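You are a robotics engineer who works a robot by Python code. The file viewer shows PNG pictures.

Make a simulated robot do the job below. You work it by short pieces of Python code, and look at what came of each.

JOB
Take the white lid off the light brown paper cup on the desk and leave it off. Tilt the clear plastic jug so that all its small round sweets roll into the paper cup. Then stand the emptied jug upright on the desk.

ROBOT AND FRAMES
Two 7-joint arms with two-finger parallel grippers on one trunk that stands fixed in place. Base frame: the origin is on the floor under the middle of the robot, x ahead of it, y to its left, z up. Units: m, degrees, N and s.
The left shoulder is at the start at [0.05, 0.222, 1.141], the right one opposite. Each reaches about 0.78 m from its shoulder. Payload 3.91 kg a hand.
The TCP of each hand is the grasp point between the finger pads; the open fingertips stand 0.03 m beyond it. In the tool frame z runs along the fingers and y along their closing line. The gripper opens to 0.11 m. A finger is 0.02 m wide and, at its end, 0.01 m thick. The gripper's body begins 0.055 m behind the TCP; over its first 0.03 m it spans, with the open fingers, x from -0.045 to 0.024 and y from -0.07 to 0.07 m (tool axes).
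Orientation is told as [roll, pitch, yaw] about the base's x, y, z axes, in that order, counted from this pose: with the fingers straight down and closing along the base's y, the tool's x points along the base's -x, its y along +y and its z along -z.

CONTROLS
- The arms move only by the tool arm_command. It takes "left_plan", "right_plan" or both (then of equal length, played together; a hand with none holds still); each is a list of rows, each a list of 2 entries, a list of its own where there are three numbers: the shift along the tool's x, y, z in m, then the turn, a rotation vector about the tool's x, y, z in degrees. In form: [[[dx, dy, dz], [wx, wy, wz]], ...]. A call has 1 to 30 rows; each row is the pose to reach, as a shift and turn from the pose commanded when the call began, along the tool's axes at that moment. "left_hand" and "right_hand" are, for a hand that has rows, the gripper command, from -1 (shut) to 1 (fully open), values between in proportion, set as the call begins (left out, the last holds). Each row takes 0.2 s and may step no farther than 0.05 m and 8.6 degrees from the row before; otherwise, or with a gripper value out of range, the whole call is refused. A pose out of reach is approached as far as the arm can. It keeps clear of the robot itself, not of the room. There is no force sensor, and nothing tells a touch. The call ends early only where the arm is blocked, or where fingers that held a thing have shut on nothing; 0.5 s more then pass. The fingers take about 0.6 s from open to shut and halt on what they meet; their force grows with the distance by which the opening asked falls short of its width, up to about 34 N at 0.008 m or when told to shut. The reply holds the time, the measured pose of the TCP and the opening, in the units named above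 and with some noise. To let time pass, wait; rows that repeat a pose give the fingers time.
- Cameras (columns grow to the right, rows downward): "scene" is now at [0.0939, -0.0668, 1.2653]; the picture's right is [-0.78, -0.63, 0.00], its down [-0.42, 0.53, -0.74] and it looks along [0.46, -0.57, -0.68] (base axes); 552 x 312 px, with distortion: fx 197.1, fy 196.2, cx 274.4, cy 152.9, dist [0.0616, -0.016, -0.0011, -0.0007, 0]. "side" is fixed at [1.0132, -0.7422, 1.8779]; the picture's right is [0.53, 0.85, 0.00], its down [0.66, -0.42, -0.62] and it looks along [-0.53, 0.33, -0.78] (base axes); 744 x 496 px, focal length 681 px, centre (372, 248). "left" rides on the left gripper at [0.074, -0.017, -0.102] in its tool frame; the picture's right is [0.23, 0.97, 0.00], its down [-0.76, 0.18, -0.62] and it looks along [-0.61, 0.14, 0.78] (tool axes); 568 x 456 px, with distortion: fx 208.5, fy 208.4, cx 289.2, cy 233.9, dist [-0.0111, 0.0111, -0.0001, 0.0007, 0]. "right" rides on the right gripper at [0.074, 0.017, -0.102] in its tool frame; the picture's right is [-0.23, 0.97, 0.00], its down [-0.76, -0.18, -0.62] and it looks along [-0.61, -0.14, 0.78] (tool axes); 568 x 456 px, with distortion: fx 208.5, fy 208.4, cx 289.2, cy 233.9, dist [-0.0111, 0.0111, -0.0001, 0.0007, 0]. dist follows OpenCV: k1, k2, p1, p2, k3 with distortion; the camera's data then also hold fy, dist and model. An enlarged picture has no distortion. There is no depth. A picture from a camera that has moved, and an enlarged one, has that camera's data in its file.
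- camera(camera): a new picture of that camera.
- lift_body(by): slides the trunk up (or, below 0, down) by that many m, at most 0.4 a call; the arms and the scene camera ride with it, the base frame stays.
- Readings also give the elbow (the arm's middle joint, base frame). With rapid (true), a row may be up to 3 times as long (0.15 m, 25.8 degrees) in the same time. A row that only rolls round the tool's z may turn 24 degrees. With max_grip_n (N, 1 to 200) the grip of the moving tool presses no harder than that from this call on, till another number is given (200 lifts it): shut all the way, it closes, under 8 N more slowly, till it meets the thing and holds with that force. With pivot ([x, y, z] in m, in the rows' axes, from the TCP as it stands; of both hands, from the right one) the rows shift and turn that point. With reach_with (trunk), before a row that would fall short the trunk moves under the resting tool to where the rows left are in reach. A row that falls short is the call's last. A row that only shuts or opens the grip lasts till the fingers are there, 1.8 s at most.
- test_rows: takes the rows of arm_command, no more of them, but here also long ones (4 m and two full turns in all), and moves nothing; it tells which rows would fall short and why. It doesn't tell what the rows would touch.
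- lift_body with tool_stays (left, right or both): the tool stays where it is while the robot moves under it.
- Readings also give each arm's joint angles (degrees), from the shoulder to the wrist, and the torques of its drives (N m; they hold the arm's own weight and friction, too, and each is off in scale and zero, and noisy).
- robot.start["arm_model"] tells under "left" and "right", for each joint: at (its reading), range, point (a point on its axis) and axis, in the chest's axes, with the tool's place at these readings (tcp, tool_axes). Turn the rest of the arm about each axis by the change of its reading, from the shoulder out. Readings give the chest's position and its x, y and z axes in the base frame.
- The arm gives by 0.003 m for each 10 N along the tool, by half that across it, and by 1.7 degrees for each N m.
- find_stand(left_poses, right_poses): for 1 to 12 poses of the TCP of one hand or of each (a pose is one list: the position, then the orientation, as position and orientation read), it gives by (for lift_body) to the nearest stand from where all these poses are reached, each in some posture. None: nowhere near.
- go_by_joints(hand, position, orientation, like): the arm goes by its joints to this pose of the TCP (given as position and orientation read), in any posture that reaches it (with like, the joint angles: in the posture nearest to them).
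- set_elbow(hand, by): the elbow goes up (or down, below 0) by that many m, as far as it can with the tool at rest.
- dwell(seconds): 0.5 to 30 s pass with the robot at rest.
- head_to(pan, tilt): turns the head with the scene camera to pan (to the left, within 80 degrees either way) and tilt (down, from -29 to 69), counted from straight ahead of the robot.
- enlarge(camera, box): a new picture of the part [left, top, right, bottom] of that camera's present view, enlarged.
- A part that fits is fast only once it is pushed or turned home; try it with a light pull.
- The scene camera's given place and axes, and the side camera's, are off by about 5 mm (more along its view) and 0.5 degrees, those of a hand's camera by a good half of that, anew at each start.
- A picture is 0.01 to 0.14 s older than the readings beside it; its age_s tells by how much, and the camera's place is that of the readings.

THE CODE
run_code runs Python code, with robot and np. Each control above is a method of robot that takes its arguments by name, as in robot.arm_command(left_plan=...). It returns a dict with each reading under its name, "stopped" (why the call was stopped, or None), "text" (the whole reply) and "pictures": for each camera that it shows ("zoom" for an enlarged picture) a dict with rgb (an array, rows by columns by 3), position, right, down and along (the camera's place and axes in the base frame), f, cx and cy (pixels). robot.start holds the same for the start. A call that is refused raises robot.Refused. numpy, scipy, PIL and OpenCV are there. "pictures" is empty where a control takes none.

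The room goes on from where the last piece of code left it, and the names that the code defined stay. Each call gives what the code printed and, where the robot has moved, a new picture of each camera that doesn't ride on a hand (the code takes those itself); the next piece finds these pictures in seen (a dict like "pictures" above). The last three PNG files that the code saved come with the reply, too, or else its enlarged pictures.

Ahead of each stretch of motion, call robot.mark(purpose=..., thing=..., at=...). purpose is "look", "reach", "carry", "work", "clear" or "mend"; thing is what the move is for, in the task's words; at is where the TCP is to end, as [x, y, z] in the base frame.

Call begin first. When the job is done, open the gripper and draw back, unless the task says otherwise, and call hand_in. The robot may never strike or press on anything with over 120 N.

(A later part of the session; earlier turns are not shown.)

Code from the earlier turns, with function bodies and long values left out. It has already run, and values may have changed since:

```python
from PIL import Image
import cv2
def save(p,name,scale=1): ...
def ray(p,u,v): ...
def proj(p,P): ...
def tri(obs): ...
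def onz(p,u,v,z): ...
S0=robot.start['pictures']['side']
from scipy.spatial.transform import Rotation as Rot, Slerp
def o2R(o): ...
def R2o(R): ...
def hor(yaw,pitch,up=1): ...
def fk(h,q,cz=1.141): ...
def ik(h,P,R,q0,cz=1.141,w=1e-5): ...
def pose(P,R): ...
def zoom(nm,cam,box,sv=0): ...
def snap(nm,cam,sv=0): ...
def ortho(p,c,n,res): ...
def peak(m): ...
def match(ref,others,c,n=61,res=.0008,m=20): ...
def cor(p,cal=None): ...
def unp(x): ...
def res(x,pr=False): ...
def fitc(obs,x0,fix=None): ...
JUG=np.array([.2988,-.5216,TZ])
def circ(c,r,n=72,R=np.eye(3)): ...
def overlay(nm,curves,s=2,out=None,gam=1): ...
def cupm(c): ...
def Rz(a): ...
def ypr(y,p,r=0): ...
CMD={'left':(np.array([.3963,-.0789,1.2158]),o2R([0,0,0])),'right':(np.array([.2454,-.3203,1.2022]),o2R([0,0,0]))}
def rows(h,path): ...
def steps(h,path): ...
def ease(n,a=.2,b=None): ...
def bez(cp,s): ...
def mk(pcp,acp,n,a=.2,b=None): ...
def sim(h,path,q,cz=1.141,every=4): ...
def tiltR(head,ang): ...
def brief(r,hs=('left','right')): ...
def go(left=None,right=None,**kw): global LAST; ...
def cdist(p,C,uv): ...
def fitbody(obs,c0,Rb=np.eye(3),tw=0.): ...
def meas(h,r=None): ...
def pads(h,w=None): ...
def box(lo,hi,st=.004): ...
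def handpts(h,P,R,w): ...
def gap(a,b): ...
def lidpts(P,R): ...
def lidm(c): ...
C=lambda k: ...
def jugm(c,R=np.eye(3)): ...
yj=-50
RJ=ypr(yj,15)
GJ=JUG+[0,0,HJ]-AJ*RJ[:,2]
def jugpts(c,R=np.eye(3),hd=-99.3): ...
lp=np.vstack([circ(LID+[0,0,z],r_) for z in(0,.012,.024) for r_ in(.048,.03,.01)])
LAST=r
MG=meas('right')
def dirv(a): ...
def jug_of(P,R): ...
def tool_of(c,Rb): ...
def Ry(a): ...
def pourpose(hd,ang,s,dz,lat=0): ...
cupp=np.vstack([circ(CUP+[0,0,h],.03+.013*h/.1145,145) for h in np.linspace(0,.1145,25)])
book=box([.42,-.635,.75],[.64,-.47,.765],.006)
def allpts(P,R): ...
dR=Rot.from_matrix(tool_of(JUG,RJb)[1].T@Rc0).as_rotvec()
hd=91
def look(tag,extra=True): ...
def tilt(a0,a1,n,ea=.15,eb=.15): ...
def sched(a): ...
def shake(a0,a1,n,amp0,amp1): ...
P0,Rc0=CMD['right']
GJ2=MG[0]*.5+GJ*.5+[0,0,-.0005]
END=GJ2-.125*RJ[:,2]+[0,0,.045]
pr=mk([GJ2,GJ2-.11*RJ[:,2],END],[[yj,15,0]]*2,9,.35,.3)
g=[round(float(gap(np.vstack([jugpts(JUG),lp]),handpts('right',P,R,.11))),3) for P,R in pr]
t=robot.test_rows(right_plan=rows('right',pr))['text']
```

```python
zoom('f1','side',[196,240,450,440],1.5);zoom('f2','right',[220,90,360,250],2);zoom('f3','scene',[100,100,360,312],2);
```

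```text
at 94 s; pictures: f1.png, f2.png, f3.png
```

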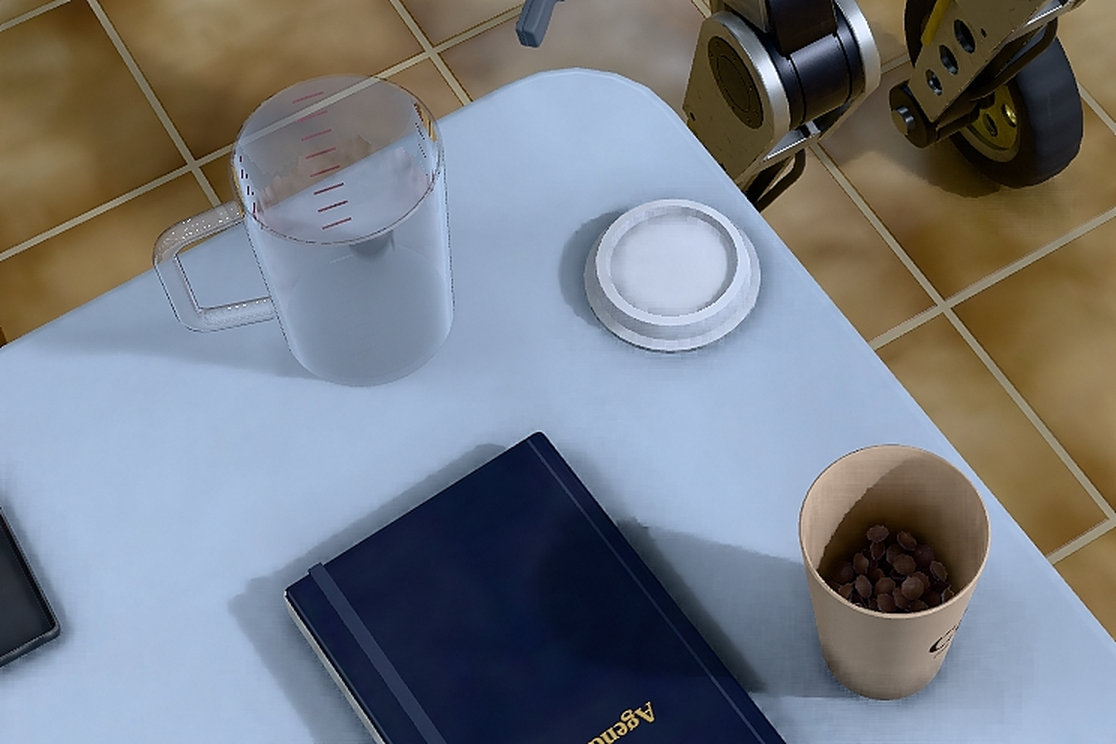

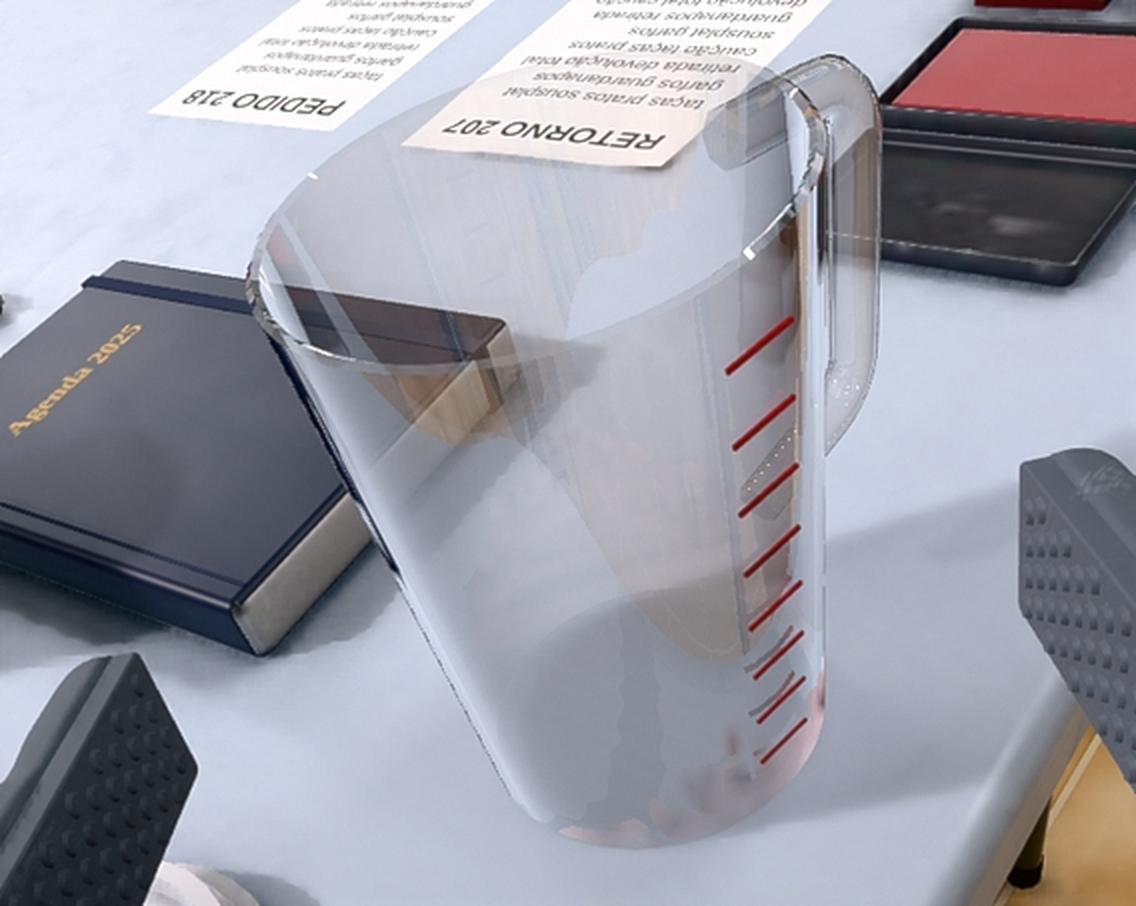

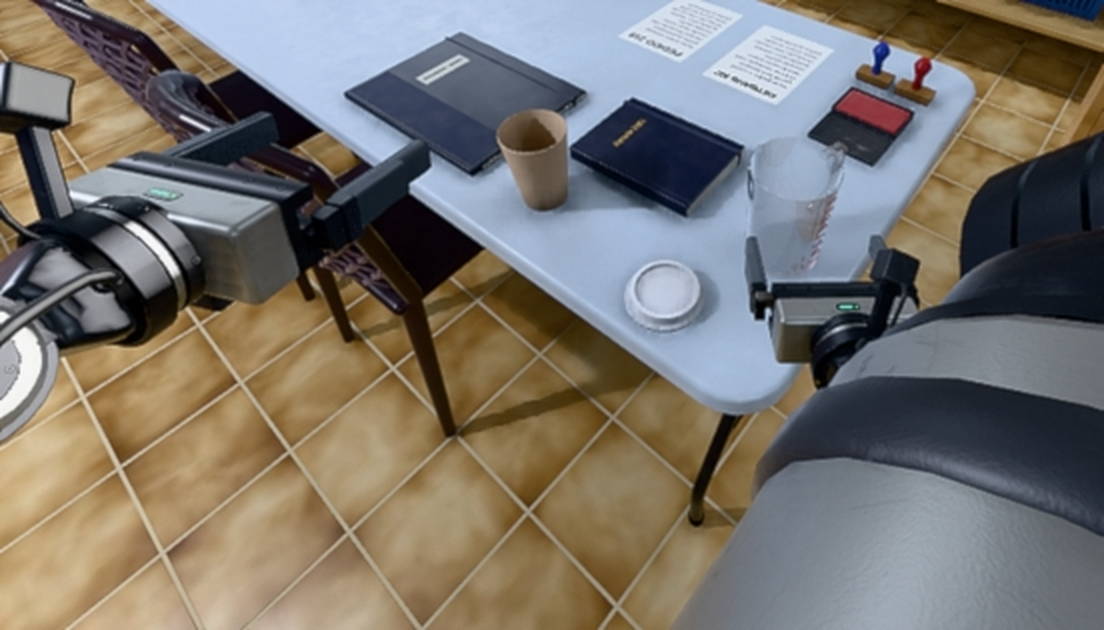

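Request:
hand_in()

```text
Handed in.
```

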